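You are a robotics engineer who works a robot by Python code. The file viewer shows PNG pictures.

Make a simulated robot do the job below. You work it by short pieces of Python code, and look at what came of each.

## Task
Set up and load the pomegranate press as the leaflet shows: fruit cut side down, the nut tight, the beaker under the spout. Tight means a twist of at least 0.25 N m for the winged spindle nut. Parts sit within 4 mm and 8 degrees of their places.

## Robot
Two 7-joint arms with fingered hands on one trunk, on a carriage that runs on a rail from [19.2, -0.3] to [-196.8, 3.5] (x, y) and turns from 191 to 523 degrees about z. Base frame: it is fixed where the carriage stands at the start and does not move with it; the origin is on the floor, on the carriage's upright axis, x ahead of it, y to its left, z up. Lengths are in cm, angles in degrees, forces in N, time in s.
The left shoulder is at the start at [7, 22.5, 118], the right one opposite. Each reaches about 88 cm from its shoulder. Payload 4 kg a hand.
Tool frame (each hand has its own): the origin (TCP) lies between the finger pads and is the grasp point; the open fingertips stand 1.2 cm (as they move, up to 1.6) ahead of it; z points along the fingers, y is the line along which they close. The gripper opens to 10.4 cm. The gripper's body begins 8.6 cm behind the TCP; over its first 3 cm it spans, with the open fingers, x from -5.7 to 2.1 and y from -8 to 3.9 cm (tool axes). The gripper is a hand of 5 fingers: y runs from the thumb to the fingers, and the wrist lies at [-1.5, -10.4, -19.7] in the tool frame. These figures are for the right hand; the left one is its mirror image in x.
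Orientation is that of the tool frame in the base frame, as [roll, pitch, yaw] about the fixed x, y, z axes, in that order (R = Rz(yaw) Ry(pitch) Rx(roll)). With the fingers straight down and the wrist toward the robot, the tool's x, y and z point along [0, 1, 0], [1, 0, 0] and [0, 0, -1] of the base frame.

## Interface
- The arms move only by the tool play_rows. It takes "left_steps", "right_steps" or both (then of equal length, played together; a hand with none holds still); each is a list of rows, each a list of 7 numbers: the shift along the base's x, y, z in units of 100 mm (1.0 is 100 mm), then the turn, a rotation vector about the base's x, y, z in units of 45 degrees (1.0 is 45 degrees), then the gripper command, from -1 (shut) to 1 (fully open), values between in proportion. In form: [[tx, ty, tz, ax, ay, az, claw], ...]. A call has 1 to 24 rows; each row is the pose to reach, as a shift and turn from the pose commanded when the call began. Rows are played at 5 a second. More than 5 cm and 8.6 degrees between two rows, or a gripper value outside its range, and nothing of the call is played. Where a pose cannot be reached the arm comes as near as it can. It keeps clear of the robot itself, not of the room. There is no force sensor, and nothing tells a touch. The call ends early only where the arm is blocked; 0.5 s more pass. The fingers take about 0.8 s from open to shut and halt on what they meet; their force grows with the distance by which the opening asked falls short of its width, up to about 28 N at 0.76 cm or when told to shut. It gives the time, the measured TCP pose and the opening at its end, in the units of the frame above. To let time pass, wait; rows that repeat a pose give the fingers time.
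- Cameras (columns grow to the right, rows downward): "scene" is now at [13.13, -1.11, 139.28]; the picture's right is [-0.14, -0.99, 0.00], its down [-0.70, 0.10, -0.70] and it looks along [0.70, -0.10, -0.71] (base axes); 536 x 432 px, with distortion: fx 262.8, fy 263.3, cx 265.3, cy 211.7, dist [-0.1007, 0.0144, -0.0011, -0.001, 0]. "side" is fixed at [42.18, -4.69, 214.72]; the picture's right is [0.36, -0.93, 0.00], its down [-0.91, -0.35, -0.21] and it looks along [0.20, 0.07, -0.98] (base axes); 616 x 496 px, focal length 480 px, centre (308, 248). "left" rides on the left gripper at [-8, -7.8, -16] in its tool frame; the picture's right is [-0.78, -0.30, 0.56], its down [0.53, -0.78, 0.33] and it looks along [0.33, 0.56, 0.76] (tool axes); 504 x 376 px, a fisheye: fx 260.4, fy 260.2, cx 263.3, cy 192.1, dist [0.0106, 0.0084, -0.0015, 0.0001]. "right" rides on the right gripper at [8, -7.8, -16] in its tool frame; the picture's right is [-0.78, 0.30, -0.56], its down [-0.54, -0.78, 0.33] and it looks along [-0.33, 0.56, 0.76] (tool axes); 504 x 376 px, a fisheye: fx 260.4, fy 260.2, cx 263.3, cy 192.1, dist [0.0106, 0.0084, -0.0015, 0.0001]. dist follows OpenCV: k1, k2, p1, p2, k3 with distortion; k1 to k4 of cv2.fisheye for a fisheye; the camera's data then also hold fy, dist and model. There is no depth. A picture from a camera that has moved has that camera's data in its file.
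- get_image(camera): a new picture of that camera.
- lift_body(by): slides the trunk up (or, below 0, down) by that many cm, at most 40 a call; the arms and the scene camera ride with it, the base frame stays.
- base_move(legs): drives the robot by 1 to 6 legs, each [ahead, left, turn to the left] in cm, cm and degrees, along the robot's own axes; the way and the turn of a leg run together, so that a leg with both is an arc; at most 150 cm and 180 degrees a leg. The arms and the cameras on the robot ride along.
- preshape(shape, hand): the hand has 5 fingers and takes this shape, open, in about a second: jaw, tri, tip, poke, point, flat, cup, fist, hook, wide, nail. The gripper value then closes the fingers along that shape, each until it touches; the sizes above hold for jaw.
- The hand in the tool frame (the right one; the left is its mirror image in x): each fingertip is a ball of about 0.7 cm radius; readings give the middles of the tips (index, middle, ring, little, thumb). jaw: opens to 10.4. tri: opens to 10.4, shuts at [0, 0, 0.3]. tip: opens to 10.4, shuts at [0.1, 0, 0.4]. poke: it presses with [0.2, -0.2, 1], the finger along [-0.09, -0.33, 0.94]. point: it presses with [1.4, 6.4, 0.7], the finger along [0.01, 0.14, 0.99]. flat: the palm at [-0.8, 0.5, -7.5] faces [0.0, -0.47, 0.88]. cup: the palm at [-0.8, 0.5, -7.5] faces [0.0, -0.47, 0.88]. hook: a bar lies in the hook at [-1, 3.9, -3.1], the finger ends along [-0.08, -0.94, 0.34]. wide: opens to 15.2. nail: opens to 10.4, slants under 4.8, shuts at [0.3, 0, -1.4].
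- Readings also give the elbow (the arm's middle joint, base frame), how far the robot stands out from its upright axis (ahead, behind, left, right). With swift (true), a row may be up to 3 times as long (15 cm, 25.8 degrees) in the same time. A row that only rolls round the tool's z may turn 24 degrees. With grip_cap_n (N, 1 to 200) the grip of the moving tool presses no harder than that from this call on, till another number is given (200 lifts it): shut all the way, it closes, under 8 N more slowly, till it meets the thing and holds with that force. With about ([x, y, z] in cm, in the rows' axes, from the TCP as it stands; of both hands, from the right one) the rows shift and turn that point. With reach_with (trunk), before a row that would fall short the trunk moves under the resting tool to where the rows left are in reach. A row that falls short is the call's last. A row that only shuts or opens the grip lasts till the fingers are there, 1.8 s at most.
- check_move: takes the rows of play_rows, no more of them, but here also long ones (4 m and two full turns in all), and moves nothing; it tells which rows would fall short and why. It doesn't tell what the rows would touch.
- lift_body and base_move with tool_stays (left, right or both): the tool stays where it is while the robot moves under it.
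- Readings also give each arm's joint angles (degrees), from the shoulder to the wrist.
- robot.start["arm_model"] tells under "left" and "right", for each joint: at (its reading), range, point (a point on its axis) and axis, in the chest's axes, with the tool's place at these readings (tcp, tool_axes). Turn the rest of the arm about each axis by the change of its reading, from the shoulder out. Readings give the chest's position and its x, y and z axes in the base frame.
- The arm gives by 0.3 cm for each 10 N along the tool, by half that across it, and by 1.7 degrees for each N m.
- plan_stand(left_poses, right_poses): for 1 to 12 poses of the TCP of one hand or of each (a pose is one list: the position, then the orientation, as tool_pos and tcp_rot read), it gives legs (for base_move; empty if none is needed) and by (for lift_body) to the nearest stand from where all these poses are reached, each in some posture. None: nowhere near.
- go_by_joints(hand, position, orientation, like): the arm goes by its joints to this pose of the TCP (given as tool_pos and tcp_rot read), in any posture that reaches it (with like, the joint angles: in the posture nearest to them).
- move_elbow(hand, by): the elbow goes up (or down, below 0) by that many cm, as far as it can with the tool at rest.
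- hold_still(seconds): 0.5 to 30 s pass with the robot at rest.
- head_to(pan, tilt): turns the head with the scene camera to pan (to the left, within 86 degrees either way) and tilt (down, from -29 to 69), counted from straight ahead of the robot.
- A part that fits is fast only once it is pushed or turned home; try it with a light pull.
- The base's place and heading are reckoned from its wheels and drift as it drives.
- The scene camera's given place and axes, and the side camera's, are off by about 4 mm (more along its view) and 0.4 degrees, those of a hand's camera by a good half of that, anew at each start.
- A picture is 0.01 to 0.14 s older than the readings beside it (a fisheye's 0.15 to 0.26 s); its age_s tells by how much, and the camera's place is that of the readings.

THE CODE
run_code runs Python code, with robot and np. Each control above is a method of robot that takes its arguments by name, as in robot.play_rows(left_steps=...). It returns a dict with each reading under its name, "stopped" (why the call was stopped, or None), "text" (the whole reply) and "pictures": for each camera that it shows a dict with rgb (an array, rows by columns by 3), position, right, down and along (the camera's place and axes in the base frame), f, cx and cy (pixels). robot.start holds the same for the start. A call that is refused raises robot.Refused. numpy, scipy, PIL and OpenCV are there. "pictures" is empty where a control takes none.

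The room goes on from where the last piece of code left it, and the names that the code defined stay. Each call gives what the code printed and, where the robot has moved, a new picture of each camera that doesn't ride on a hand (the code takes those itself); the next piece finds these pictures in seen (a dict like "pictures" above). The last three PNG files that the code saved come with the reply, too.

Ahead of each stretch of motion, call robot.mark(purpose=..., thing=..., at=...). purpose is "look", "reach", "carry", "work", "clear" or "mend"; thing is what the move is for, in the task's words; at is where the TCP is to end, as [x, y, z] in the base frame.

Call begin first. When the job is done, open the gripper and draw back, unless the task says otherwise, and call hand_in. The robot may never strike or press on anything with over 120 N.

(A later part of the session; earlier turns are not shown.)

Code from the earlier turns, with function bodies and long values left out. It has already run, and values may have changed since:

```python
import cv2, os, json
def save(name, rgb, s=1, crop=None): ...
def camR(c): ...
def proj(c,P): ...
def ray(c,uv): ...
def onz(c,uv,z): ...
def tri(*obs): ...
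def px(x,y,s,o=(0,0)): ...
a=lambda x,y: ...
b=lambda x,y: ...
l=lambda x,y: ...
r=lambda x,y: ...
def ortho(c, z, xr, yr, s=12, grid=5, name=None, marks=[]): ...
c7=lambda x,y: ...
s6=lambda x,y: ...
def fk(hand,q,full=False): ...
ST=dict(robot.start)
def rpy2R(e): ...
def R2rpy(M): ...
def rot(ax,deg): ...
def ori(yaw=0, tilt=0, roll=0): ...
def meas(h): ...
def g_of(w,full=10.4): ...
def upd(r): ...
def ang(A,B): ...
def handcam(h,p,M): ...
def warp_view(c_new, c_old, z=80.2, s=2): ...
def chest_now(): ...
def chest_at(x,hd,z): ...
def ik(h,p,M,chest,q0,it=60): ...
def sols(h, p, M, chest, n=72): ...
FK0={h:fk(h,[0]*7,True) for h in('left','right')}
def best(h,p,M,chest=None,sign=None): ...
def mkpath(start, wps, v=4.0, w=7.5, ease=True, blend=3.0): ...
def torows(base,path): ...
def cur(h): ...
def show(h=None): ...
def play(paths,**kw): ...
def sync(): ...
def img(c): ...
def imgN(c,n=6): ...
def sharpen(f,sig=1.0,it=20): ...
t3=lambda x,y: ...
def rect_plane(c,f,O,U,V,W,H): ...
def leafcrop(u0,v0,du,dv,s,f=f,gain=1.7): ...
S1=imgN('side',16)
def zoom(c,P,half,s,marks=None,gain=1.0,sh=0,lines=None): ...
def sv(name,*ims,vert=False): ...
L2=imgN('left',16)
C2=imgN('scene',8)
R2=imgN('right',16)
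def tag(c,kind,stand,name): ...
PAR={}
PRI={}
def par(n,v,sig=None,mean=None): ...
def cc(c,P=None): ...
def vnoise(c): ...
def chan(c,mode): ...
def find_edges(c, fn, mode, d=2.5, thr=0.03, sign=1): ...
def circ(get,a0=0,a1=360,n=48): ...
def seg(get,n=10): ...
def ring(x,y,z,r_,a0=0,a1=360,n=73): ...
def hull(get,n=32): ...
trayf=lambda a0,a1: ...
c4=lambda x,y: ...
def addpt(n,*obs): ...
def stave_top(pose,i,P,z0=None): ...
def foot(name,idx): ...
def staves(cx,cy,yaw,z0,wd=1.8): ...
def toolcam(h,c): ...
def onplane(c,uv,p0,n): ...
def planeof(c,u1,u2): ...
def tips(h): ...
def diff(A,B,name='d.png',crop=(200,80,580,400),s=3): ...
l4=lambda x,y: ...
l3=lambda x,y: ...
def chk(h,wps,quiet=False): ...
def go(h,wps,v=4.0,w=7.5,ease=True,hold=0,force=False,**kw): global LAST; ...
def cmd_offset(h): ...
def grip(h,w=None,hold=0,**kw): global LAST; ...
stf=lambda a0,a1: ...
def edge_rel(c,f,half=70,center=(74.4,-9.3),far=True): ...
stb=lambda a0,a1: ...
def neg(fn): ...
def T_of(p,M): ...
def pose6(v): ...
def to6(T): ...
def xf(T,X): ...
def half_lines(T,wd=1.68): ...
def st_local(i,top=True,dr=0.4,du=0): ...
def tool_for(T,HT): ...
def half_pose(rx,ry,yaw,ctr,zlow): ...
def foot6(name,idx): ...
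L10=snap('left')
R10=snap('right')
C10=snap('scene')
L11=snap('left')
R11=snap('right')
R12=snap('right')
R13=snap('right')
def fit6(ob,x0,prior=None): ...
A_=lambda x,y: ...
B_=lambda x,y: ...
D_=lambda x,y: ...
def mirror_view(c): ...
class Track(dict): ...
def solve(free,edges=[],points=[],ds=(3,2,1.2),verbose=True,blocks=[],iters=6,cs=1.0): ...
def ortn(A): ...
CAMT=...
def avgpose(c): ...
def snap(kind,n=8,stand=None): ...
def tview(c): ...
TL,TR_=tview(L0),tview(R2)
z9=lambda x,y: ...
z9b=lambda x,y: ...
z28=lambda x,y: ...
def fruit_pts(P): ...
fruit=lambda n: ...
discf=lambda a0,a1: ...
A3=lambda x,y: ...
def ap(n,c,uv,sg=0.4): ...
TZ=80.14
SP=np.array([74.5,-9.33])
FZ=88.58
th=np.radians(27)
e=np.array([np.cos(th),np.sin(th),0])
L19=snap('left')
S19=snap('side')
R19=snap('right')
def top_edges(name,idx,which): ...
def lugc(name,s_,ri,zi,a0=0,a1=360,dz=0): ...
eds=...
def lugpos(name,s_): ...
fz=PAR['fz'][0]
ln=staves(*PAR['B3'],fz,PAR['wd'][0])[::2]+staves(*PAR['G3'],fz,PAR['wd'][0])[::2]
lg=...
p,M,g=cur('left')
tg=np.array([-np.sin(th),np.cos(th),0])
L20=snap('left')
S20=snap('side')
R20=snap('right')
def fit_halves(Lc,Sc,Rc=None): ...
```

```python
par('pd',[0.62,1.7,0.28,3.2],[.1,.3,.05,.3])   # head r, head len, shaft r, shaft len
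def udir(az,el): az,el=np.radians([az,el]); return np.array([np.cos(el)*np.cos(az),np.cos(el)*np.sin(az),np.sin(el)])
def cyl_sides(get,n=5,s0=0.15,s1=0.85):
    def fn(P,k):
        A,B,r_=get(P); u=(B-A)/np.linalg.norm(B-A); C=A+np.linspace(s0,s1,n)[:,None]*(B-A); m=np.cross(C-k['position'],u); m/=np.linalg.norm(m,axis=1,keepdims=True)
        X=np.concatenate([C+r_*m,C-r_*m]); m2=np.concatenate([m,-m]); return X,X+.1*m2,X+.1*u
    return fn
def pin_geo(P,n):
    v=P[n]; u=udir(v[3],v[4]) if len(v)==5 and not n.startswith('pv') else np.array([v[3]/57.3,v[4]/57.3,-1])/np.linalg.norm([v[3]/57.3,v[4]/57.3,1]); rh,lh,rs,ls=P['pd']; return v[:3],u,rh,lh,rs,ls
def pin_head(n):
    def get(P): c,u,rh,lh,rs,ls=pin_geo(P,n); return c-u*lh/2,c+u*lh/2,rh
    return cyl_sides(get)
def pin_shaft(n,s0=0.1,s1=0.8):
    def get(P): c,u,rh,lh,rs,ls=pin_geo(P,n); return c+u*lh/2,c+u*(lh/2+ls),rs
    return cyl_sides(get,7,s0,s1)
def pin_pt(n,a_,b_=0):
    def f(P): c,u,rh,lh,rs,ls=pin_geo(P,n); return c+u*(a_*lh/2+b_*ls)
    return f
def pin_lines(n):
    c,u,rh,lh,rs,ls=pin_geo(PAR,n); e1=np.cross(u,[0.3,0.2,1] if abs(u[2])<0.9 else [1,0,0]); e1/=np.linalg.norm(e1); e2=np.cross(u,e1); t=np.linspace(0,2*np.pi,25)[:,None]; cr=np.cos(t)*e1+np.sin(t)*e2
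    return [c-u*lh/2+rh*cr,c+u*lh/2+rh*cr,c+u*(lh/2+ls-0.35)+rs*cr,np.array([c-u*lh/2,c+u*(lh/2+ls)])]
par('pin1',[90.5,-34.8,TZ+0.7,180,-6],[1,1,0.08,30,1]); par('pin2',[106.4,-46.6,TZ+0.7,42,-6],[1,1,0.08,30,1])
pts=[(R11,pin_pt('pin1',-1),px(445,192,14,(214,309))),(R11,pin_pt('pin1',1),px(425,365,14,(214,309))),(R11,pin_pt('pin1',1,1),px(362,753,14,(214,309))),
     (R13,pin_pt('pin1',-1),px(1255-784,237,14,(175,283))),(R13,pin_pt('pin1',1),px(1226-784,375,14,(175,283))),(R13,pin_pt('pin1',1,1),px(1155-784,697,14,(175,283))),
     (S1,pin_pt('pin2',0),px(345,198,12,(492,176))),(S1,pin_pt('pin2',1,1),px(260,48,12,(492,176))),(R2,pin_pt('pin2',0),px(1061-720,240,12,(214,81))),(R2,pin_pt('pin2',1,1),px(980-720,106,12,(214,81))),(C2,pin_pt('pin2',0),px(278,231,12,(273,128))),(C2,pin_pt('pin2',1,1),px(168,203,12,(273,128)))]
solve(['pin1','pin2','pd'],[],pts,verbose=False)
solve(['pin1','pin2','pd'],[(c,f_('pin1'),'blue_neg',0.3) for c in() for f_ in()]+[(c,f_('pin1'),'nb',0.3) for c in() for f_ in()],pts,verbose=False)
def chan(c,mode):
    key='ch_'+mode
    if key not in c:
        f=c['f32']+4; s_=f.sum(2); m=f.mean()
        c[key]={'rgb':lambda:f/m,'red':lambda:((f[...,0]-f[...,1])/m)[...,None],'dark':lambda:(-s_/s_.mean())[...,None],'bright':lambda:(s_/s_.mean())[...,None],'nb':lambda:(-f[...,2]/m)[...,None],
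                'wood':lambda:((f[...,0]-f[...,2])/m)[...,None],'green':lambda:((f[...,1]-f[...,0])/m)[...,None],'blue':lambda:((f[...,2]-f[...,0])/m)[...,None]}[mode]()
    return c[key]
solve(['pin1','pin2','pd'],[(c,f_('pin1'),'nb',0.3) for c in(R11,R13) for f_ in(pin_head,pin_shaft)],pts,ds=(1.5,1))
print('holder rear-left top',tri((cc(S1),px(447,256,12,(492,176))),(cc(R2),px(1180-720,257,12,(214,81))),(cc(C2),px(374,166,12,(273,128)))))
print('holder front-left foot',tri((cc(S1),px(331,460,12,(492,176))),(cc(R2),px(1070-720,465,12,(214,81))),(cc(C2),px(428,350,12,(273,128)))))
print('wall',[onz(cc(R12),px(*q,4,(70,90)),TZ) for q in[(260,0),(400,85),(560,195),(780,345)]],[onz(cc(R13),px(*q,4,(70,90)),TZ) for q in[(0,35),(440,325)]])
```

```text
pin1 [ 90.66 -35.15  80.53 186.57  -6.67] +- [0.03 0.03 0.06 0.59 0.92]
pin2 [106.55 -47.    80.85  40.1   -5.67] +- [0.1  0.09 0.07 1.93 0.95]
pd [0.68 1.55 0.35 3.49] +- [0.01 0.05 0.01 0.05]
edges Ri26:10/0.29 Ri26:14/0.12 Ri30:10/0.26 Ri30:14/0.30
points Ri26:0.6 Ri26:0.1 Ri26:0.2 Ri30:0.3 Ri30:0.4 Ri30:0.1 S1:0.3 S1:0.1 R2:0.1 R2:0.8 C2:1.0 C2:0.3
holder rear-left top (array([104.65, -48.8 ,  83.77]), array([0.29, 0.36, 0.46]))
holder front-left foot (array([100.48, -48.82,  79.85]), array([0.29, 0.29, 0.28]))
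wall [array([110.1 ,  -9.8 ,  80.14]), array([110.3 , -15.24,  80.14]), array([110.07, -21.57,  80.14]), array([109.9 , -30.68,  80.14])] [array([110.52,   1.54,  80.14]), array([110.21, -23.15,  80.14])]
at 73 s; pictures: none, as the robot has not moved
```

```python
def hand_caps(h,w=1.0,shape='tri'):
    s=np.clip(w/9.65,-0.15,1.1); yi=0.7+w/2; yt=-0.78-w/2; A=lambda *v:np.array(v,float); C=[]
    def chain(P,R_):
        for i in range(len(P)-1): C.append((A(*P[i]),A(*P[i+1]),R_[i],R_[i+1]))
    xi=0.85 if shape=='tri' else 0.35 if shape=='tip' else 0.6
    chain([(0.9,2.2,-7.3),(0.9*0.6+xi*0.4,3.15+1.25*np.sqrt(max(s,0)),-2.9-0.5*s),(xi,0.62*yi+1.5+0.25*s,-0.95-0.15*s),(xi,yi,0.4)],[1.0,0.85,0.78,0.7])
    def ext(x,dy=0,dz=0): chain([(x,2.9+dy,-7.0+dz),(x,3.9+dy+1.3*np.sqrt(max(s,0)),-2.8+dz-0.5*s),(x,0.62*yi+1.75+0.25*s,-0.95+dz),(x,yi,0.38+dz)],[1.0,0.85,0.78,0.7])
    def curl(x0,x1,dy=0,dz=0): chain([(x0,2.7+dy,-7.3+dz),((x0+x1)/2,1.3+dy,-2.9+dz),(x1,-1.0,-3.9+dz),(x1,-0.7,-5.8+dz)],[1.0,0.85,0.78,0.7])
    if shape in('tri','jaw'): ext(-0.95)
    else: curl(-1.0,-1.0,0.2,0.3)
    if shape=='jaw': ext(-2.75,-0.2,-0.35); ext(-4.3,-0.6,-1.5)
    else: curl(-2.8,-2.5); curl(-4.6,-3.7,-0.4,-0.6)
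    chain([(0.2,-1.6,-8.4),(0.1,-2.6-1.0*s,-6.2),(0.05,-3.0-1.9*s,-3.9),(0,0.62*yt-1.25-0.75*s,-1.4-0.3*s),(0,yt,0.25)],[1.7,1.7,1.15,0.85,0.72])
    for x in(0.7,-1.7,-4.2): chain([(x*0.75-0.4,-3.3,-11.2),(x,1.9,-7.8)],[1.9,1.5])
    chain([(-1.5,-5.3,-12.9),(-1.5,-8,-16.5),(-1.5,-10.4,-19.7)],[3.0,3.9,5.0])
    chain([(2,-7.5,-15.8),(8.3,-8.4,-16.9)],[0.9,0.9]); chain([(8.3,-8.4,-16.9),(8.6,-8.8,-17.4)],[2.3,2.3])
    S_=[]
    for a_,b_,r0,r1 in C:
        n=max(2,int(np.linalg.norm(b_-a_)/0.5)+1) if r0<1.6 else 5
        for t in np.linspace(0,1,n): S_.append([*(a_+(b_-a_)*t),r0+(r1-r0)*t])
    S_=np.array(S_)
    if h=='left': S_[:,0]*=-1
    return S_
def hand_world(h,p,M,w=1.0,shape='tri'):
    S_=hand_caps(h,w,shape); return S_[:,:3]@M.T+p,S_[:,3]
def draw_hand(c,h,p,M,w,shape,P,half,s,gain=1.4,sh=0.7):
    k=cc(c); im=zoom(k,P,half,s,gain=gain,sh=sh); u,v=proj(k,P)[0] if len(P)==3 else P; hx,hy=(half,half) if np.isscalar(half) else half; x0,y0=int(round(u-hx)),int(round(v-hy))
    X,r_=hand_world(h,p,M,w,shape); m=np.zeros(im.shape[:2],np.uint8)
    for x,rr in zip(X,r_):
        d=x-k['position']; D=np.linalg.norm(d)
        if D<rr*1.3: continue
        d/=D; e1=np.cross(d,[0.1,0.2,1]); e1/=np.linalg.norm(e1); e2=np.cross(d,e1); t=np.linspace(0,2*np.pi,20)[:,None]
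        cv2.fillPoly(m,[np.round((proj(k,x+rr*(np.cos(t)*e1+np.sin(t)*e2))-[x0,y0]+.5)*s-.5).astype(np.int32)],255)
    cs,_=cv2.findContours(m,cv2.RETR_LIST,cv2.CHAIN_APPROX_NONE); cv2.drawContours(im,cs,-1,(0,255,0),1); return im
C20=snap('scene'); pl_,Ml_=meas('left'); pr_,Mr_=meas('right')
sv('a.png',draw_hand(R20,'left',pl_,Ml_,-1.2,'tri',pl_+Ml_@[0,0,-7],(70,60),6),draw_hand(S20,'left',pl_,Ml_,-1.2,'tri',pl_+Ml_@[0,-2,-8],(55,50),7,sh=0))
sv('b.png',draw_hand(L11,'right',*R11['tcp'],2.8,'tri',(430,40),(45,40),9,sh=0.9),draw_hand(R10,'left',*L10['tcp'],0.3,'tri',(60,45),(50,45),8))
sv('c.png',draw_hand(C2,'left',*L2['tcp'],9.65,'tri',(45,125),(45,50),8,sh=0),draw_hand(C10,'left',*L10['tcp'],0.3,'tri',(150,140),(55,60),7,sh=0))
```

```text
zoom origin (198, 21) s 6
zoom origin (292, 127) s 7
zoom origin (385, 0) s 9
zoom origin (10, 0) s 8
Traceback (most recent call last):
  File "code53", line 39, in <module>
    sv('c.png',draw_hand(C2,'left',*L2['tcp'],9.65,'tri',(45,125),(45,50),8,sh=0),draw_hand(C10,'left',*L10['tcp'],0.3,'tri',(150,140),(55,60),7,sh=0))
                                    ~~^^^^^^^
KeyError: 'tcp'
at 73 s; pictures: a.png, b.png
```

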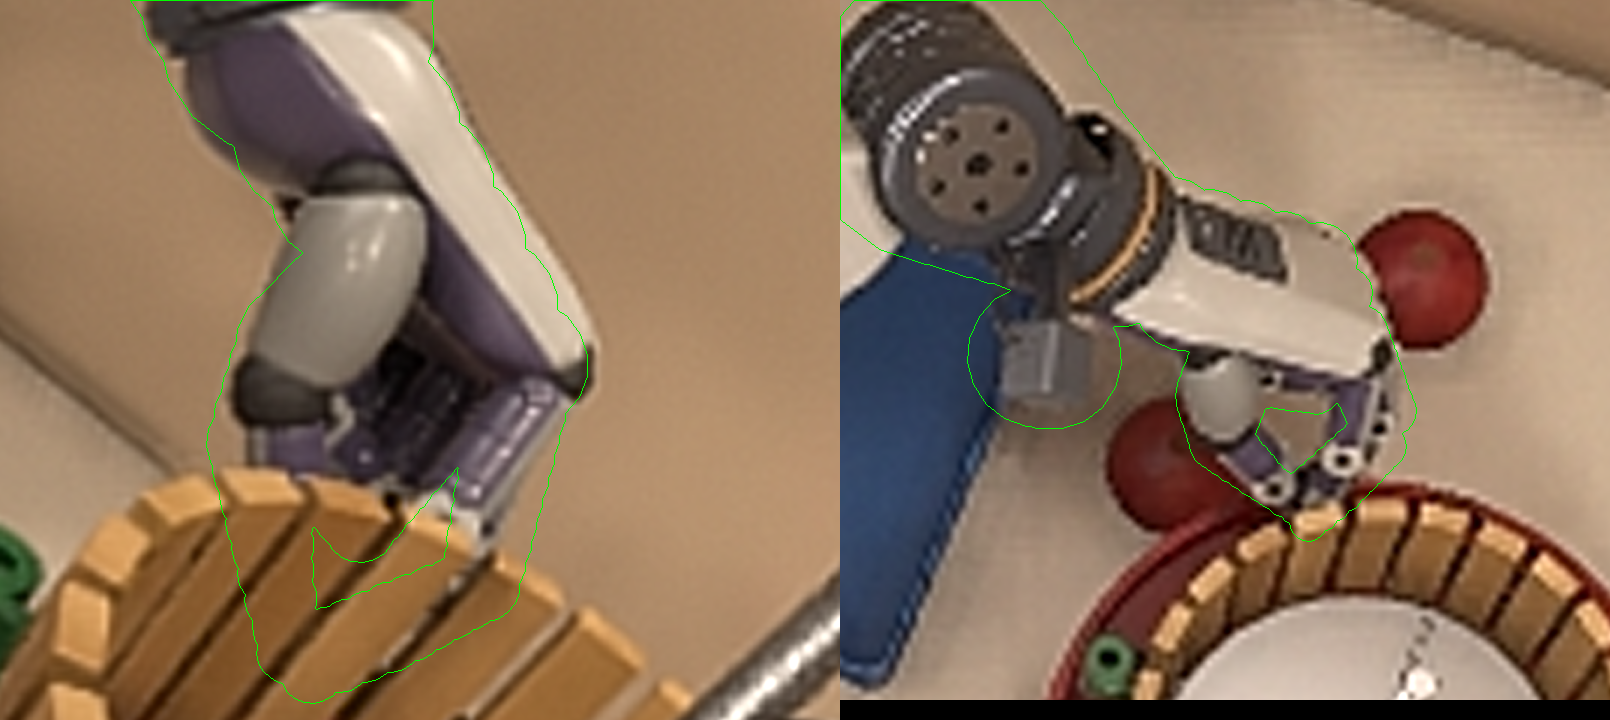

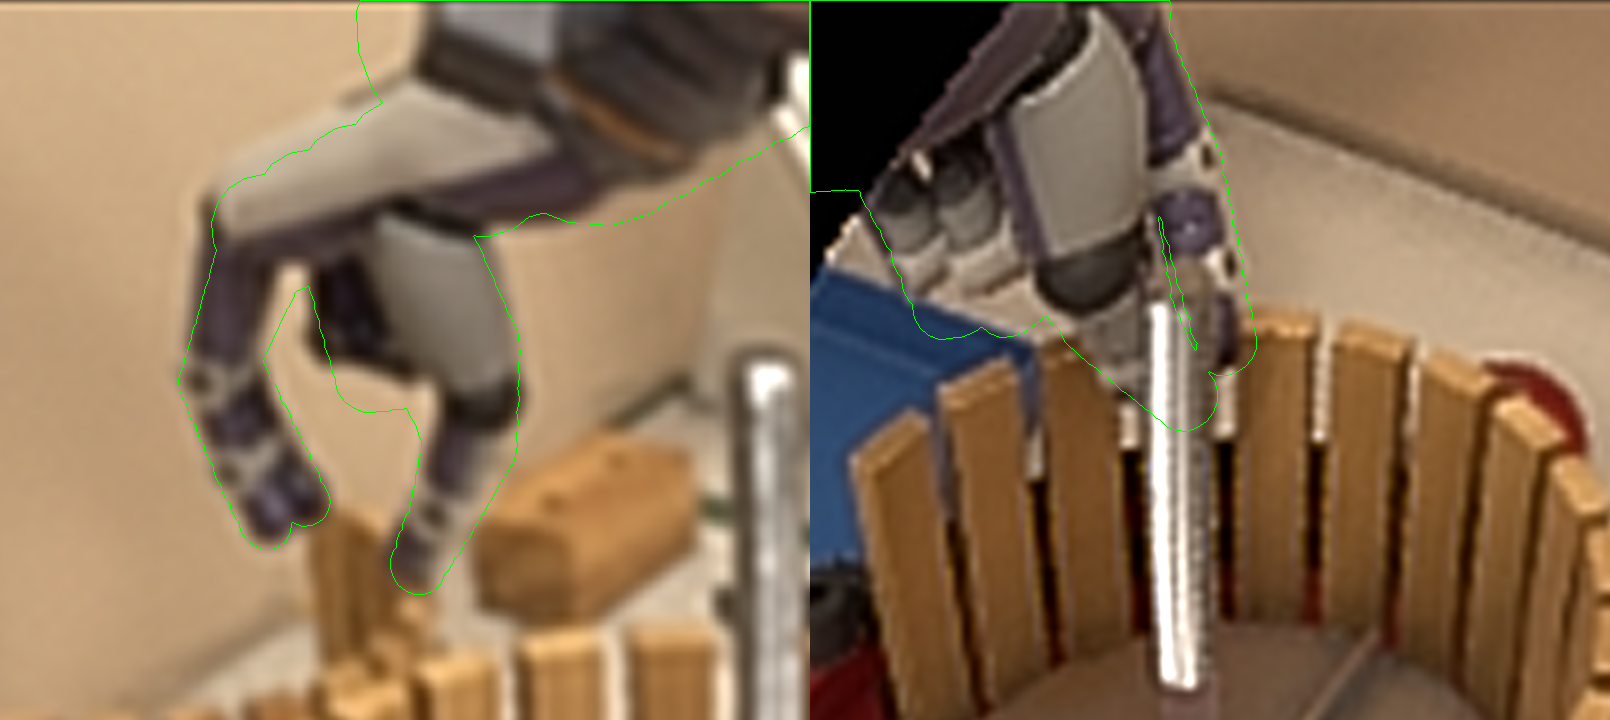

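```python
def hand_caps(h,w=1.0,shape='tri'):
    s=np.clip(w/9.65,-0.15,1.1); yi=0.7+w/2; yt=-0.78-w/2; A=lambda *v:np.array(v,float); C=[]; sq=np.sqrt(max(s+0.13,0))
    def chain(P,R_):
        for i in range(len(P)-1): C.append((A(*P[i]),A(*P[i+1]),R_[i],R_[i+1]))
    xi=0.85 if shape=='tri' else 0.35 if shape=='tip' else 0.6
    chain([(0.9,2.6,-7.4),(0.9*0.6+xi*0.4,2.4+1.9*sq,-2.9-0.5*s),(xi,0.62*yi+1.4+0.35*s,-0.95-0.15*s),(xi,yi,0.4)],[1.1,0.85,0.78,0.7])
    def ext(x,dy=0,dz=0): chain([(x,3.0+dy,-7.2+dz),(x,3.1+dy+2.0*sq,-2.8+dz-0.5*s),(x,0.62*yi+1.65+0.35*s,-0.95+dz),(x,yi,0.38+dz)],[1.1,0.85,0.78,0.7])
    def curl(x0,x1,dy=0,dz=0): chain([(x0,2.8+dy,-7.4+dz),((x0+x1)/2,1.2+dy,-3.8+dz),(x1,-1.0,-4.4+dz),(x1,-0.7,-5.8+dz)],[1.1,0.85,0.78,0.7])
    if shape in('tri','jaw'): ext(-0.95)
    else: curl(-1.0,-1.0,0.2,0.4)
    if shape=='jaw': ext(-2.75,-0.2,-0.35); ext(-4.3,-0.6,-1.5)
    else: curl(-2.8,-2.5); curl(-4.6,-3.7,-0.4,-0.6)
    chain([(0.2,-1.6,-8.4),(0.1,-2.5-1.1*s,-6.2),(0.05,-2.9-2.0*s,-3.9),(0,0.62*yt-1.2-0.8*s,-1.4-0.3*s),(0,yt,0.25)],[1.7,1.7,1.15,0.85,0.72])
    for x in(0.7,-1.7,-4.2): chain([(x*0.75-0.4,-3.3,-11.2),(x,2.3,-8.0)],[1.9,1.6])
    chain([(-1.5,-5.3,-12.9),(-1.5,-8,-16.5),(-1.5,-10.4,-19.7)],[3.0,3.7,4.8])
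    chain([(2,-7.5,-15.8),(8.3,-8.4,-16.9)],[0.9,0.9]); chain([(8.3,-8.4,-16.9),(8.6,-8.8,-17.4)],[2.0,2.0])
    S_=[]
    for a_,b_,r0,r1 in C:
        n=max(2,int(np.linalg.norm(b_-a_)/0.5)+1) if r0<1.6 else 5
        for t in np.linspace(0,1,n): S_.append([*(a_+(b_-a_)*t),r0+(r1-r0)*t])
    S_=np.array(S_)
    if h=='left': S_[:,0]*=-1
    return S_
from functools import lru_cache
_hc=lru_cache(None)(hand_caps)
def hand_world(h,p,M,w=1.0,shape='tri'):
    S_=_hc(h,round(w,2),shape); return S_[:,:3]@M.T+p,S_[:,3]
def sd2(a_,b_): return np.minimum(np.maximum(a_,b_),0)+np.hypot(np.maximum(a_,0),np.maximum(b_,0))
def sd_ann(X,c,r0,r1,z0,z1):
    r_=np.hypot(X[:,0]-c[0],X[:,1]-c[1]); return sd2(np.maximum(r0-r_,r_-r1) if r0>0 else r_-r1,np.maximum(z0-X[:,2],X[:,2]-z1))
def sd_box(X,c,hs,yaw=0):
    q=np.abs((X-c)@rot('z',yaw))-hs; return np.linalg.norm(np.maximum(q,0),axis=1)+np.minimum(q.max(1),0)
LUGL=np.array([74.55,1.31,95.58]); LUGR=np.array([74.38,-20.03,95.58])
ENV={'table':lambda X:sd_box(X,[81,10,TZ-2],[29.7,150,2]),'wall':lambda X:110.0+0.008*(X[:,1]+40)-X[:,0],'holder':lambda X:sd_box(X,[102.5,-54,82],[2.15,5.2,1.9]),
 'basket':lambda X:sd_ann(X,SP,8.5,9.35,FZ,98.06),'hoop':lambda X:sd_ann(X,SP,8.5,9.6,FZ,95.6),'tray':lambda X:np.minimum(sd_ann(X,SP,12.1,12.6,87.8,90.24),sd_ann(X,SP,0,12.6,87.8,FZ)),
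 'spindle':lambda X:sd_ann(X,SP,0,0.68,FZ,106.6),'lugs':lambda X:np.minimum(sd_ann(X,LUGL,0,0.92,92.5,95.58),sd_ann(X,LUGR,0,0.92,92.5,95.58)),
 'nut':lambda X:sd_ann(X,(91.9,-52.7),0,4.2,TZ,83.2),'disc':lambda X:np.minimum(sd_ann(X,(82.6,-22.4),0,8.1,TZ,81.4),sd_ann(X,(82.6,-22.4),0,1.2,TZ,83.4))}
def clear(h,p,M,w=1.0,shape='tri',skip=(),tipskip=False,lim=3.0):
    X,r_=hand_world(h,p,M,w,shape); out={}
    for n,f_ in ENV.items():
        if n in skip: continue
        d=f_(X)-r_
        if n=='table' and tipskip: d=d[_hc(h,round(w,2),shape)[:,2]<-1.2]
        if d.min()<lim: out[n]=float(round(d.min(),2))
    return out
def lean(h,yaw,tilt,little):
    # little>0: hand body leans to the little-finger side
    return ori(yaw,tilt,little if h=='right' else -little)
def mg(h,p,M,ch):
    b_=best(h,p,M,ch); return None if b_ is None else int(b_[0])
HD=(0,10,20,30,40)
print('pin2 pick')
for al in(0,15,25,35):
    M=lean('right',-50,0,al); p=np.array([106.55,-47,TZ+0.72])-M@[0.15,0,0.33]
    print(al,clear('right',p,M,2.4,'tip',tipskip=True),[mg('right',p,M,chest_at(18.6,hd,108)) for hd in HD])
print('pin1 pick, tip to the little side')
for al in(0,-10,-20,-30,-40):
    M=lean('right',-83.4,0,al); p=np.array([90.66,-35.15,TZ+0.72])-M@[0.15,0,0.33]
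    print(al,clear('right',p,M,2.4,'tip',tipskip=True),[mg('right',p,M,chest_at(18.6,hd,108)) for hd in HD])
print('right lug')
for ln_ in(45,60,70,80,90):
  for yw in(0,-25):
    M=lean('right',yw,0,ln_); p=LUGR+[0,0,0.9]-M@[0.15,0,0.33]
    print(ln_,yw,clear('right',p,M,2.2,'tip',lim=1.5),[mg('right',p,M,chest_at(18.6,hd,108)) for hd in HD])
print('left lug, right hand')
for ln_ in(-55,-65,-75,-90):
  for yw in(0,20,35):
    M=lean('right',yw,0,ln_); p=LUGL+[0,0,0.9]-M@[0.15,0,0.33]
    print(ln_,yw,clear('right',p,M,2.2,'tip',lim=1.5),[mg('right',p,M,chest_at(18.6,hd,108)) for hd in HD])
```

```text
pin2 pick
0 {'table': 1.67, 'wall': -0.18, 'holder': 0.36} [None, None, None, None, None]
15 {'table': 1.57, 'wall': 0.5, 'holder': -0.63} [None, None, None, 24, 31]
25 {'table': 1.44, 'wall': 0.94, 'holder': -1.42} [None, None, 18, 33, 37]
35 {'table': 1.26, 'wall': 1.31, 'holder': -2.48, 'nut': 2.95} [None, None, 28, 37, 40]
pin1 pick, tip to the little side
0 {'table': 1.67} [28, 28, 25, 30, 38]
-10 {'table': 1.67} [None, 24, 25, 31, 38]
-20 {'table': 1.54} [None, 14, 28, 34, 39]
-30 {'table': 1.36, 'wall': 2.4} [None, None, 13, 35, 40]
-40 {'table': 1.14, 'wall': 0.73} [None, None, None, None, 28]
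right lug
45 0 {'basket': 0.59, 'hoop': 0.73, 'lugs': 0.57} [32, 25, 21, 18, 18]
45 -25 {'basket': 0.16, 'hoop': 0.32, 'lugs': 0.57} [17, 11, 6, 3, 3]
60 0 {'basket': 0.62, 'hoop': 0.78, 'lugs': 0.54} [34, 28, 24, 22, 22]
60 -25 {'basket': 0.14, 'hoop': 0.28, 'lugs': 0.54} [17, 11, 6, 4, 5]
70 0 {'basket': 0.65, 'hoop': 0.82, 'lugs': 0.52} [35, 30, 26, 24, 25]
70 -25 {'basket': 0.12, 'hoop': 0.25, 'lugs': 0.52} [17, 11, 7, 6, 6]
80 0 {'basket': 0.68, 'hoop': 0.85, 'lugs': 0.51} [32, 32, 28, 27, 28]
80 -25 {'basket': 0.1, 'hoop': 0.22, 'lugs': 0.51} [19, 13, 9, 8, 9]
90 0 {'basket': 0.71, 'hoop': 0.83, 'lugs': 0.5} [37, 34, 30, 29, 29]
90 -25 {'basket': 0.08, 'hoop': 0.19, 'lugs': 0.5} [21, 16, 12, 11, 11]
left lug, right hand
-55 0 {'basket': 0.71, 'hoop': 0.73, 'lugs': 0.42} [7, 14, 13, 9, 7]
-55 20 {'basket': 0.05, 'hoop': 0.45, 'lugs': 0.42} [16, 20, 17, 13, 10]
-55 35 {'basket': -0.41, 'hoop': 0.33, 'lugs': 0.42} [23, 24, 19, 14, 7]
-65 0 {'basket': 0.74, 'hoop': 0.69, 'lugs': 0.42} [2, 9, 8, 5, 9]
-65 20 {'basket': 0.08, 'hoop': 0.47, 'lugs': 0.42} [10, 16, 13, 9, 13]
-65 35 {'basket': -0.38, 'hoop': 0.33, 'lugs': 0.42} [18, 20, 15, 13, 8]
-75 0 {'basket': 0.73, 'hoop': 0.66, 'lugs': 0.42} [None, 4, 4, 6, 10]
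-75 20 {'basket': 0.11, 'hoop': 0.48, 'lugs': 0.42} [6, 11, 10, 12, 16]
-75 35 {'basket': -0.36, 'hoop': 0.33, 'lugs': 0.42} [12, 16, 16, 18, 10]
-90 0 {'basket': 0.68, 'hoop': 0.62, 'lugs': 0.43} [None, 2, 7, 9, 13]
-90 20 {'basket': 0.15, 'hoop': 0.48, 'lugs': 0.43} [6, 11, 15, 18, 20]
-90 35 {'basket': -0.32, 'hoop': 0.32, 'lugs': 0.43} [15, 19, 21, 21, 13]
at 73 s; pictures: none, as the robot has not moved
```

```python
res=[]
u2=udir(40.1,0); c2=np.array([106.55,-47,TZ+0.7])
for yw in(-60,-50,-40,-30):
 for tl in(0,8,16,24):
  for al in(-10,0,8,16):
   for off in(0,0.3):
    M=ori(yw,tl,al); p=c2+u2*off-M@[0.15,0,0.33]; p[2]+=1.9*np.sin(np.radians(tl))
    d=clear('right',p,M,2.3,'tip',tipskip=True); m=min(d.get('wall',3),d.get('holder',3))
    if m>0.35: res.append((round(m,2),yw,tl,al,off,d,[mg('right',p,M,chest_at(18.6,hd,106)) for hd in(20,30,40,50)]))
for x in sorted(res,key=lambda x:-x[0]):
    if x[-1][2] is not None and x[2]<=16: print(x)
kt=cc(TR_)
sv('a.png',zoom(tview(R13),(260,230),(70,55),9,sh=0.7,gain=1.5,lines=[np.array([[0.15,0,0.33],[0.15-4.3*np.cos(a_),0,0.33+4.3*np.sin(a_)]]) for a_ in np.radians([0,30,45,60])]))
```

```text
(0.82, -60, 16, 0, 0, {'table': 1.39, 'wall': 0.82, 'holder': 0.96}, [None, 29, 35, 41])
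(0.6, -60, 16, 0, 0.3, {'table': 1.39, 'wall': 0.6, 'holder': 1.01}, [None, 28, 36, 40])
(0.52, -60, 16, 8, 0.3, {'table': 1.36, 'wall': 1.01, 'holder': 0.52}, [25, 35, 31, 47])
(0.52, -50, 16, 0, 0, {'table': 1.39, 'wall': 0.52, 'holder': 0.91}, [23, 34, 31, 47])
(0.5, -60, 16, 8, 0, {'table': 1.36, 'wall': 1.24, 'holder': 0.5}, [26, 35, 30, 46])
(0.5, -50, 16, 8, 0, {'table': 1.36, 'wall': 0.89, 'holder': 0.5}, [35, 33, 32, 45])
(0.5, -50, 16, 8, 0.3, {'table': 1.36, 'wall': 0.66, 'holder': 0.5}, [33, 33, 31, 45])
(0.5, -40, 16, 8, 0, {'table': 1.36, 'wall': 0.59, 'holder': 0.5}, [38, 37, 48, 43])
(0.37, -40, 16, 8, 0.3, {'table': 1.36, 'wall': 0.37, 'holder': 0.5}, [37, 38, 46, 43])
(0.36, -30, 16, 8, 0, {'table': 1.36, 'wall': 0.36, 'holder': 0.51}, [37, 46, 49, 40])
zoom origin (190, 175) s 9
at 73 s; pictures: a.png
```

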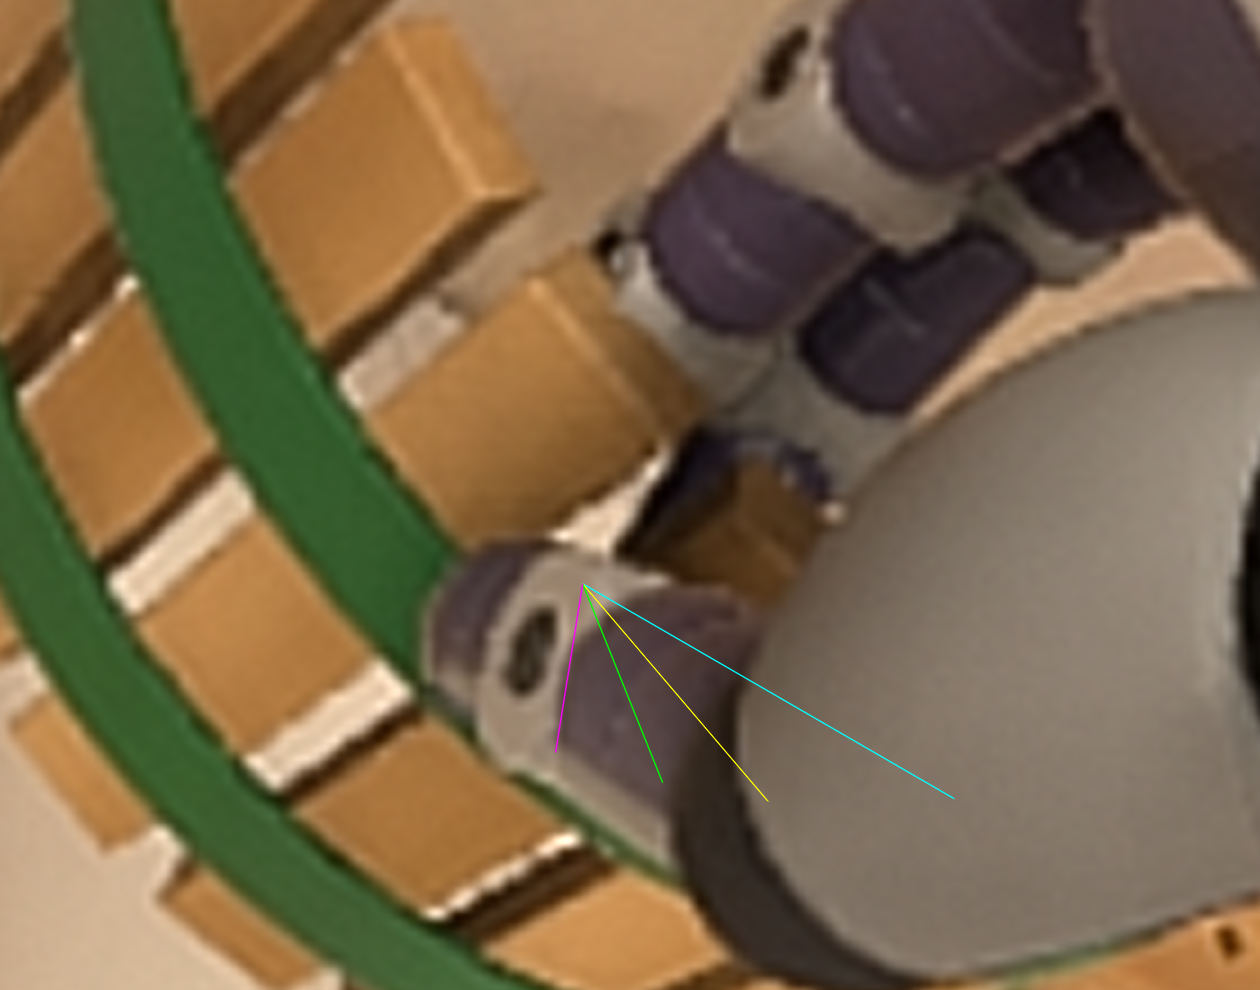

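```python
def postures(h,p,M,ch,step=3):
    sg=-1 if h=='left' else 1
    for m,q,e_ in [x for x in sols(h,p,M,ch,36) if x[1][5]*sg>0 and x[0]>0][::step]: print('     m%3d'%m,q.round(0),'elb',e_.round(0))
for hd in(22,30):
  ch=chest_at(18.6,hd,108); print('heading',hd)
  for al in(-12,-22):
    M=lean('right',-83.4,0,al); p=np.array([90.66,-35.15,TZ+0.72])-M@[0.15,0,0.33]; print('  pin1',al); postures('right',p,M,ch,2)
  M=lean('right',0,0,70); p=LUGR+[0,0,0.9]; print('  right lug'); postures('right',p,M,ch,2)
  M=ori(-52,14,4); p=c2+[0,0,0.8]; print('  pin2'); postures('right',p,M,ch,2)
  M=lean('right',15,0,-86); p=LUGL+[0,0,0.9]; print('  left lug'); postures('right',p,M,ch,1)
```

```text
m  8 [  77.   56.  -80.   60. -128.  106.  -79.] elb [ 62. -36. 104.]
     m  1 [  62.   52.  -51.   60. -148.  113.  -87.] elb [ 62. -35.  99.]
  pin1 -22
     m  1 [  58.   27.    5.   44.  146.  114. -121.] elb [ 64. -23.  94.]
     m  6 [  60.   20.   23.   44.  125.  108. -127.] elb [ 64. -19.  94.]
     m 13 [  64.   14.   41.   44.  106.  101. -130.] elb [ 65. -16.  95.]
     m 21 [  69.    9.   58.   44.   87.   94. -131.] elb [ 65. -13.  97.]
     m 28 [  76.    6.   76.   44.   69.   86. -129.] elb [ 66. -11. 100.]
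     m 28 [  83.    6.   94.   44.   50.   79. -125.] elb [ 66. -11. 104.]
     m 30 [  91.    7.  112.   44.   30.   74. -119.] elb [ 67. -12. 108.]
     m 17 [  97.   11.  129.   44.    9.   72. -112.] elb [ 67. -13. 111.]
     m  0 [ 102.   16.  147.   44.  -12.   72. -104.] elb [ 67. -16. 113.]
     m 16 [  95.   46. -124.   44.  -99.   98.  -85.] elb [ 65. -31. 109.]
     m  9 [  85.   48.  -98.   44. -118.  106.  -88.] elb [ 65. -32. 106.]
     m  3 [  74.   47.  -71.   44. -138.  112.  -93.] elb [ 64. -32. 102.]
  right lug
     m 25 [  -2.   32.   48.  118.  -93.   80. -138.] elb [ 41. -36.  80.]
     m 17 [  12.   21.   53.  118. -102.   98. -140.] elb [ 46. -28.  78.]
     m  0 [  27.   12.   60.  118. -113.  114. -146.] elb [ 51. -21.  79.]
     m 13 [129.  17. 125. 118. 105. 102. 100.] elb [ 62. -20. 127.]
     m 16 [143.  27. 130. 118.  95.  85.  97.] elb [ 57. -27. 131.]
     m 11 [158.  39. 133. 118.  86.  67.  97.] elb [ 52. -35. 131.]
     m  3 [166.  44. 133. 118.  80.  58.  98.] elb [ 49. -39. 130.]
     m 17 [ -5. 130. -48. 118.  74.  50. 101.] elb [ 46. -42. 128.]
     m 25 [ 18. 119. -56. 118.  56.  33. 112.] elb [ 41. -48. 123.]
     m 25 [ 54. 112. -77. 118.  20.  22. 142.] elb [ 38. -52. 115.]
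     m  2 [ -63.   64.   62.  118.  -49.   30. -158.] elb [ 35. -52. 101.]
     m 17 [ -48.   59.   54.  118.  -62.   37. -149.] elb [ 34. -51.  97.]
     m 25 [ -36.   54.   50.  118.  -71.   45. -143.] elb [ 35. -49.  92.]
     m 25 [ -26.   49.   47.  118.  -77.   54. -140.] elb [ 36. -46.  88.]
     m 25 [ -18.   43.   46.  118.  -83.   62. -138.] elb [ 37. -43.  85.]
     m 25 [ -10.   37.   47.  118.  -88.   71. -138.] elb [ 39. -40.  82.]
  pin2
     m  4 [  62.   38.    5.   27.  159.   54. -131.] elb [ 64. -29.  97.]
     m 20 [  64.   34.   24.   27.  143.   52. -137.] elb [ 65. -27.  97.]
     m 25 [  66.   30.   42.   27.  127.   48. -141.] elb [ 65. -25.  98.]
     m 25 [  70.   27.   59.   27.  109.   44. -144.] elb [ 66. -24.  99.]
     m 25 [  75.   25.   77.   27.   91.   39. -145.] elb [ 67. -23. 101.]
     m 25 [  80.   25.   94.   27.   70.   35. -144.] elb [ 67. -23. 103.]
     m 25 [  85.   26.  112.   27.   47.   30. -139.] elb [ 67. -23. 105.]
     m 18 [  89.   28.  129.   27.   20.   28. -131.] elb [ 67. -24. 106.]
     m  0 [  93.   32.  147.   27.   -8.   27. -121.] elb [ 67. -25. 108.]
     m 13 [  90.   48. -133.   27. -101.   42. -103.] elb [ 65. -32. 107.]
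     m 25 [  84.   51. -109.   27. -119.   46. -105.] elb [ 64. -33. 105.]
     m 25 [  77.   51.  -84.   27. -136.   50. -109.] elb [ 64. -34. 103.]
     m 11 [  70.   50.  -59.   27. -152.   53. -114.] elb [ 63. -33. 101.]
  left lug
     m  2 [ 123.   -9. -145.  101. -102.  108. -116.] elb [ 58.  -2. 125.]
     m  1 [ 37.  -1. -44. 101. 107. 113. 144.] elb [53. -9. 82.]
     m  9 [ 33.  -6. -37. 101. 100. 105. 142.] elb [50. -7. 81.]
     m 10 [ 28. -13. -31. 101.  94.  98. 141.] elb [46. -4. 80.]
     m  3 [ 25. -19. -26. 101.  88.  90. 141.] elb [43. -2. 80.]
heading 30
  pin1 -12
     m  2 [  42.   30.   25.   67.  141.  113. -126.] elb [ 63. -21.  88.]
     m 10 [  49.   21.   39.   67.  122.  104. -134.] elb [ 64. -16.  88.]
     m 21 [  57.   13.   53.   67.  105.   94. -138.] elb [ 65. -10.  91.]
     m 31 [  66.    8.   68.   67.   88.   82. -139.] elb [66. -7. 95.]
     m 28 [  77.    6.   84.   67.   71.   71. -137.] elb [ 67.  -4. 101.]
     m 28 [  88.    6.  100.   67.   53.   61. -132.] elb [ 68.  -4. 106.]
     m 31 [  98.    9.  115.   67.   31.   54. -122.] elb [ 68.  -6. 112.]
     m 16 [ 107.   15.  130.   67.    6.   50. -108.] elb [ 68. -10. 116.]
     m  2 [115.  23. 145.  67. -20.  51. -93.] elb [ 68. -14. 119.]
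     m  9 [-56. 137.  -6.  67. -64.  67. -74.] elb [ 66. -26. 120.]
     m  8 [-57. 126.  11.  67. -81.  77. -70.] elb [ 65. -31. 117.]
     m  2 [ 115.   63. -145.   67.  -98.   89.  -70.] elb [ 64. -34. 113.]
     m 18 [ 106.   67. -128.   67. -106.   94.  -71.] elb [ 64. -36. 111.]
     m 10 [  77.   70.  -84.   67. -123.  105.  -76.] elb [ 63. -37. 105.]
     m  1 [  51.   66.  -43.   67. -142.  113.  -84.] elb [ 62. -36.  99.]
  pin1 -22
     m  0 [  49.   33.   19.   54.  140.  115. -127.] elb [ 65. -21.  91.]
     m  7 [  53.   25.   35.   54.  120.  108. -134.] elb [ 66. -17.  91.]
     m 16 [  60.   18.   50.   54.  101.   99. -137.] elb [ 66. -13.  93.]
     m 25 [  68.   13.   66.   54.   84.   90. -138.] elb [67. -9. 96.]
     m 34 [  76.   11.   82.   54.   66.   81. -135.] elb [ 68.  -8. 100.]
     m 34 [  85.   11.   99.   54.   47.   73. -130.] elb [ 69.  -7. 105.]
     m 32 [  94.   14.  115.   54.   26.   67. -122.] elb [ 69.  -8. 109.]
     m 16 [ 102.   18.  130.   54.    5.   65. -112.] elb [ 69. -11. 113.]
     m  0 [ 108.   25.  146.   54.  -17.   66. -102.] elb [ 69. -15. 116.]
     m  9 [ 105.   58. -138.   54.  -94.   95.  -82.] elb [ 66. -31. 111.]
     m 10 [  90.   63. -107.   54. -112.  104.  -84.] elb [ 66. -33. 107.]
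     m  2 [  70.   63.  -72.   54. -131.  112.  -89.] elb [ 65. -33. 103.]
  right lug
     m 24 [ -16.   32.   63.  120.  -86.   77. -139.] elb [ 40. -36.  81.]
     m 19 [   1.   24.   66.  120.  -95.   95. -140.] elb [ 45. -29.  78.]
     m  2 [  18.   18.   70.  120. -105.  113. -143.] elb [ 51. -22.  78.]
     m 14 [136.  28. 116. 120.  98. 100.  97.] elb [ 63. -21. 128.]
     m 16 [154.  36. 118. 120.  89.  83.  96.] elb [ 57. -28. 131.]
     m  6 [163.  40. 117. 120.  84.  74.  96.] elb [ 54. -32. 132.]
     m 10 [ -7. 136. -64. 120.  79.  65.  98.] elb [ 51. -36. 131.]
     m 17 [ 16. 130. -70. 120.  66.  48. 104.] elb [ 45. -42. 128.]
     m 21 [ 43. 125. -80. 120.  45.  33. 119.] elb [ 40. -47. 122.]
     m 19 [ 72. 124. -94. 120.   7.  25. 152.] elb [ 36. -50. 113.]
     m 13 [ 113.  130. -110.  120.  -50.   36. -159.] elb [ 34. -49.  99.]
     m 13 [ 125.  133. -114.  120.  -61.   43. -151.] elb [ 34. -48.  95.]
     m 10 [ 136.  137. -116.  120.  -69.   52. -146.] elb [ 35. -45.  91.]
     m  6 [ 146.  140. -117.  120.  -76.   60. -142.] elb [ 36. -43.  87.]
     m  2 [ 155.  144. -118.  120.  -81.   69. -140.] elb [ 38. -40.  83.]
  pin2
     m  4 [  49.   44.   22.   39.  159.   58. -138.] elb [ 65. -28.  94.]
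     m 19 [  54.   39.   38.   39.  145.   55. -145.] elb [ 66. -25.  94.]
     m 20 [  59.   34.   54.   39.  130.   50. -151.] elb [ 67. -22.  95.]
     m 15 [  66.   31.   69.   39.  114.   44. -156.] elb [ 68. -20.  97.]
     m 12 [  74.   30.   84.   39.   98.   38. -159.] elb [ 69. -19. 100.]
     m 13 [  81.   30.   99.   39.   79.   31. -159.] elb [ 70. -18. 103.]
     m 18 [  88.   32.  115.   39.   55.   24. -153.] elb [ 70. -19. 106.]
     m 17 [  95.   35.  130.   39.   23.   20. -139.] elb [ 70. -21. 109.]
     m  1 [ 100.   40.  145.   39.  -15.   20. -119.] elb [ 69. -23. 111.]
     m 27 [  90.   66. -120.   39. -119.   46.  -99.] elb [ 64. -35. 107.]
     m 29 [  75.   67.  -86.   39. -134.   51. -104.] elb [ 64. -36. 104.]
     m 14 [  59.   65.  -53.   39. -149.   56. -111.] elb [ 63. -35. 101.]
     m  0 [  50.   60.  -26.   39. -164.   58. -118.] elb [ 63. -34.  98.]
  left lug
     m  3 [ 21. -19. -17. 108.  84.  85. 139.] elb [42.  0. 79.]
     m  1 [ 122.    3. -145.  108. -104.  114. -112.] elb [ 62.  -2. 125.]
     m  4 [ 31.   2. -34. 108. 101. 110. 140.] elb [52. -7. 80.]
     m 13 [ 27.  -5. -28. 108.  95. 102. 139.] elb [49. -5. 79.]
     m 11 [ 24. -12. -22. 108.  89.  94. 138.] elb [45. -2. 78.]
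at 73 s; pictures: none, as the robot has not moved
```

```python
def outb(h,p,M,ch,zmin=91):
    # best margin among postures with the elbow outward and not low
    sg=-1 if h=='left' else 1; T0,A0,pts,axs=FK0[h]; Sh=ch[0]+ch[1]@pts[1]; W=p+M@(A0.T@(pts[5]-T0)); d=(W-Sh); n=np.array([d[1],-d[0],0])*sg; n/=np.linalg.norm(n)
    s=[x for x in sols(h,p,M,ch,72) if x[1][5]*sg>0 and (x[2]-Sh)@n>1 and x[2][2]>zmin and x[2][2]<ch[0][2]+4 and x[1][4]*sg<20]
    if not s: return None
    m,q,e_=max(s,key=lambda x:x[0]); return int(m),q.round(0).astype(int).tolist(),e_.round(0).astype(int).tolist()
for hd,z in((10,112),(16,112),(22,112),(16,118)):
  ch=chest_at(18.6,hd,z); print('heading',hd,z)
  for yw,al in((-83,0),(-75,0),(-83,-12),(-75,-12)):
    M=lean('right',yw,0,al); p=np.array([90.66,-35.15,TZ+1.05]); print('  pin1',yw,al,outb('right',p,M,ch))
  for ln_,yw in((90,0),(90,10),(78,0),(78,10)):
    print('  lug',ln_,yw,outb('right',LUGR+[0,0,0.9],lean('right',yw,0,ln_),ch))
```

```text
heading 10 112
  pin1 -83 0 (29, [92, 39, -117, 58, -109, 84, -63], [60, -36, 112])
  pin1 -75 0 (32, [90, 43, -112, 63, -116, 82, -68], [59, -38, 111])
  pin1 -83 -12 (25, [89, 29, -121, 38, -100, 89, -79], [62, -31, 111])
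  pin1 -75 -12 (27, [89, 33, -116, 47, -108, 87, -82], [61, -33, 111])
  lug 90 0 (31, [-1, 80, -21, 106, 19, 28, 140], [37, -54, 105])
  lug 90 10 (26, [40, 81, -63, 98, 16, 41, 146], [40, -53, 107])
  lug 78 0 (32, [60, 89, -82, 110, 19, 22, 139], [38, -54, 111])
  lug 78 10 (22, [82, 84, -104, 102, 9, 35, 149], [40, -53, 111])
heading 16 112
  pin1 -83 0 (28, [93, 50, -118, 66, -111, 85, -60], [61, -37, 112])
  pin1 -75 0 (31, [91, 54, -112, 70, -118, 83, -66], [60, -39, 111])
  pin1 -83 -12 (24, [92, 41, -122, 49, -101, 89, -75], [63, -33, 112])
  pin1 -75 -12 (27, [91, 45, -117, 56, -109, 88, -78], [62, -35, 112])
  lug 90 0 (21, [-40, 72, 21, 109, 6, 28, 151], [36, -53, 103])
  lug 90 10 (25, [-33, 82, 9, 101, 14, 42, 146], [40, -53, 107])
  lug 78 0 (28, [96, 99, -119, 113, 15, 23, 142], [37, -54, 111])
  lug 78 10 (28, [51, 94, -76, 104, 15, 37, 143], [41, -53, 113])
heading 22 112
  pin1 -83 0 (27, [96, 60, -120, 72, -113, 85, -58], [61, -38, 113])
  pin1 -75 0 (30, [91, 64, -112, 76, -119, 84, -64], [60, -40, 112])
  pin1 -83 -12 (23, [92, 53, -117, 57, -107, 92, -72], [64, -35, 112])
  pin1 -75 -12 (26, [93, 56, -118, 63, -110, 89, -76], [63, -36, 112])
  lug 90 0 (11, [-52, 61, 38, 111, -6, 31, 160], [35, -51, 101])
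  lug 90 10 (16, [104, 103, -131, 103, 20, 45, 142], [41, -52, 109])
  lug 78 0 (27, [93, 109, -116, 114, 12, 25, 144], [37, -52, 111])
  lug 78 10 (27, [79, 103, -104, 106, 12, 38, 144], [41, -52, 113])
heading 16 118
  pin1 -83 0 (32, [82, 48, -108, 60, -117, 82, -60], [61, -37, 114])
  pin1 -75 0 (36, [82, 51, -109, 65, -120, 78, -64], [60, -38, 114])
  pin1 -83 -12 (29, [82, 38, -114, 42, -106, 86, -75], [63, -31, 113])
  pin1 -75 -12 (32, [83, 42, -114, 50, -110, 83, -77], [63, -33, 114])
  lug 90 0 (33, [-29, 70, 3, 103, 13, 32, 138], [37, -52, 107])
  lug 90 10 (33, [-7, 79, -23, 95, 17, 46, 138], [42, -52, 111])
  lug 78 0 (26, [-40, 75, 16, 107, 2, 24, 146], [37, -53, 110])
  lug 78 10 (38, [4, 88, -37, 99, 19, 39, 133], [43, -52, 116])
at 73 s; pictures: none, as the robot has not moved
```

```python
def los(A,B,spheres=[],envs=('basket','tray','spindle','table'),end=0.6):
    d=np.linalg.norm(B-A); t=np.arange(3.5,d-end,0.4)/d; X=A+(B-A)*t[:,None]; m=min([ENV[n](X).min() for n in envs]+[9])
    for C_,r_ in spheres: m=min(m,(np.linalg.norm(X[:,None]-C_[None],axis=2)-r_).min())
    return m
def own_vis(h,p,M,T,w=3,shape='tri'):
    k=handcam(h,p,M); uv=proj(k,T)[0]; C_,r_=hand_world(h,p,M,w,shape); C_,r_=C_[:-10],r_[:-10]
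    d=T-k['position']; D=np.linalg.norm(d); d=d/D; V=C_-k['position']; t=np.clip(V@d,0,D); gap=(np.linalg.norm(V-t[:,None]*d,axis=1)-r_)
    return uv,D,np.degrees((gap/np.maximum(t,2)).min()),k
def inimg(uv,m=30): return m<uv[0]<504-m and m<uv[1]<376-m and np.hypot(uv[0]-263,uv[1]-192)<235
ch=chest_at(18.6,14,112); Mi=lean('right',0,0,80); pi_=LUGR+[0,0,4.6]; RH=hand_world('right',pi_,Mi,1.3,'tip'); RH2=hand_world('right',pi_-[0,0,3.7],Mi,1.3,'tip')
rng=np.random.default_rng(0); res=[]; T=LUGR+[0,0,0.4]
for _ in range(30000):
    cam=np.array([rng.uniform(46,66),rng.uniform(-24,-6),rng.uniform(98,114)]); yw,tl,li=rng.uniform(-70,30),rng.uniform(0,75),rng.uniform(-30,45)
    M=lean('left',yw,tl,li); p=cam-M@CAMT['left'][0]; k=handcam('left',p,M); uv=proj(k,T)[0]
    if not inimg(uv,45): continue
    uv,D,gap,k=own_vis('left',p,M,T)
    if gap<6 or D>27: continue
    if los(cam,T,[RH])<0.3: continue
    if clear('left',p,M,3,'tri',lim=2.5): continue
    X,r_=hand_world('left',p,M,3,'tri'); dr=min((np.linalg.norm(X[:,None]-H[0][None],axis=2)-r_[:,None]-H[1][None]).min() for H in(RH,RH2))
    if dr<5: continue
    o=outb('left',p,M,ch)
    if o is None or o[0]<18: continue
    res.append((D,np.round([yw,tl,li]),p.round(1),cam.round(0),uv.round(0),round(dr,1),o))
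print(len(res))
for x in sorted(res,key=lambda x:x[0])[:14]: print(*x)
```

```text
20
19.267740566323365 [-60.  51. -28.] [ 79.9 -17.5 107.6] [ 61. -14. 108.] [439. 305.] 5.7 (18, [88, -4, -90, 88, -4, -40, 74], [54, 27, 111])
20.85118937110226 [-47.  43.  -6.] [ 82.6 -16.6 106.5] [ 65. -11. 112.] [442. 300.] 6.9 (19, [91, -4, -88, 78, 26, -27, 62], [54, 27, 113])
22.360241816105315 [-33.  12. -30.] [ 78.8  -4.2 104.8] [ 63. -11. 113.] [450.  82.] 13.0 (18, [94, -5, -81, 86, 40, -81, 38], [54, 27, 115])
22.41918844323504 [-62.  49. -29.] [ 79.2 -17.5 111. ] [ 60. -13. 112.] [458. 315.] 8.3 (19, [96, -3, -91, 88, 6, -38, 72], [54, 28, 116])
22.877117182432716 [-62.  43. -18.] [ 81.  -18.  109.9] [ 63. -11. 114.] [451. 306.] 7.8 (19, [94, -4, -87, 79, 33, -24, 48], [54, 27, 115])
23.70740137495531 [-52.  40. -29.] [ 74.8 -15.6 106.5] [ 56. -15. 109.] [400. 253.] 5.8 (18, [95, -5, -91, 98, 14, -60, 65], [54, 27, 115])
24.283162115862012 [-56.  54. -27.] [ 74.4 -18.2 109.9] [ 55. -15. 110.] [405. 328.] 6.7 (18, [89, -5, -89, 98, -4, -54, 75], [54, 27, 112])
25.07175813671236 [-53.  48. -29.] [ 71.8 -15.6 105.8] [ 52. -15. 107.] [381. 262.] 5.4 (19, [87, -3, -91, 106, -2, -66, 71], [54, 27, 110])
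25.46693255837578 [-36.  67. -19.] [ 71.5 -13.9 109.8] [ 52. -15. 108.] [420. 320.] 8.6 (18, [91, -5, -98, 108, -18, -80, 94], [54, 27, 113])
25.50429682769138 [-24.  48. -27.] [ 70.1  -3.3 103.4] [ 52. -11. 105.] [455. 129.] 14.4 (20, [65, 0, -80, 117, -20, -95, 53], [50, 29, 98])
25.5050904308535 [-49.  64. -26.] [ 70.8 -15.7 108.3] [ 51. -15. 106.] [394. 310.] 6.6 (18, [91, -4, -99, 107, -19, -73, 92], [54, 27, 112])
25.664725016644738 [-31.  54.  -2.] [ 75.9 -14.6 110.2] [ 57. -13. 113.] [413. 325.] 8.2 (22, [92, -1, -89, 100, 2, -58, 89], [53, 29, 113])
25.707364743317992 [-57.  52. -26.] [ 71.7 -13.2 104.2] [ 52. -10. 105.] [376. 243.] 5.7 (28, [78, 5, -88, 109, -10, -53, 70], [52, 32, 105])
25.749272368381384 [-59.  38. -23.] [ 75.8 -15.9 109. ] [ 57. -12. 113.] [411. 268.] 7.2 (22, [96, -1, -87, 94, 27, -44, 55], [53, 29, 116])
at 73 s; pictures: none, as the robot has not moved
```

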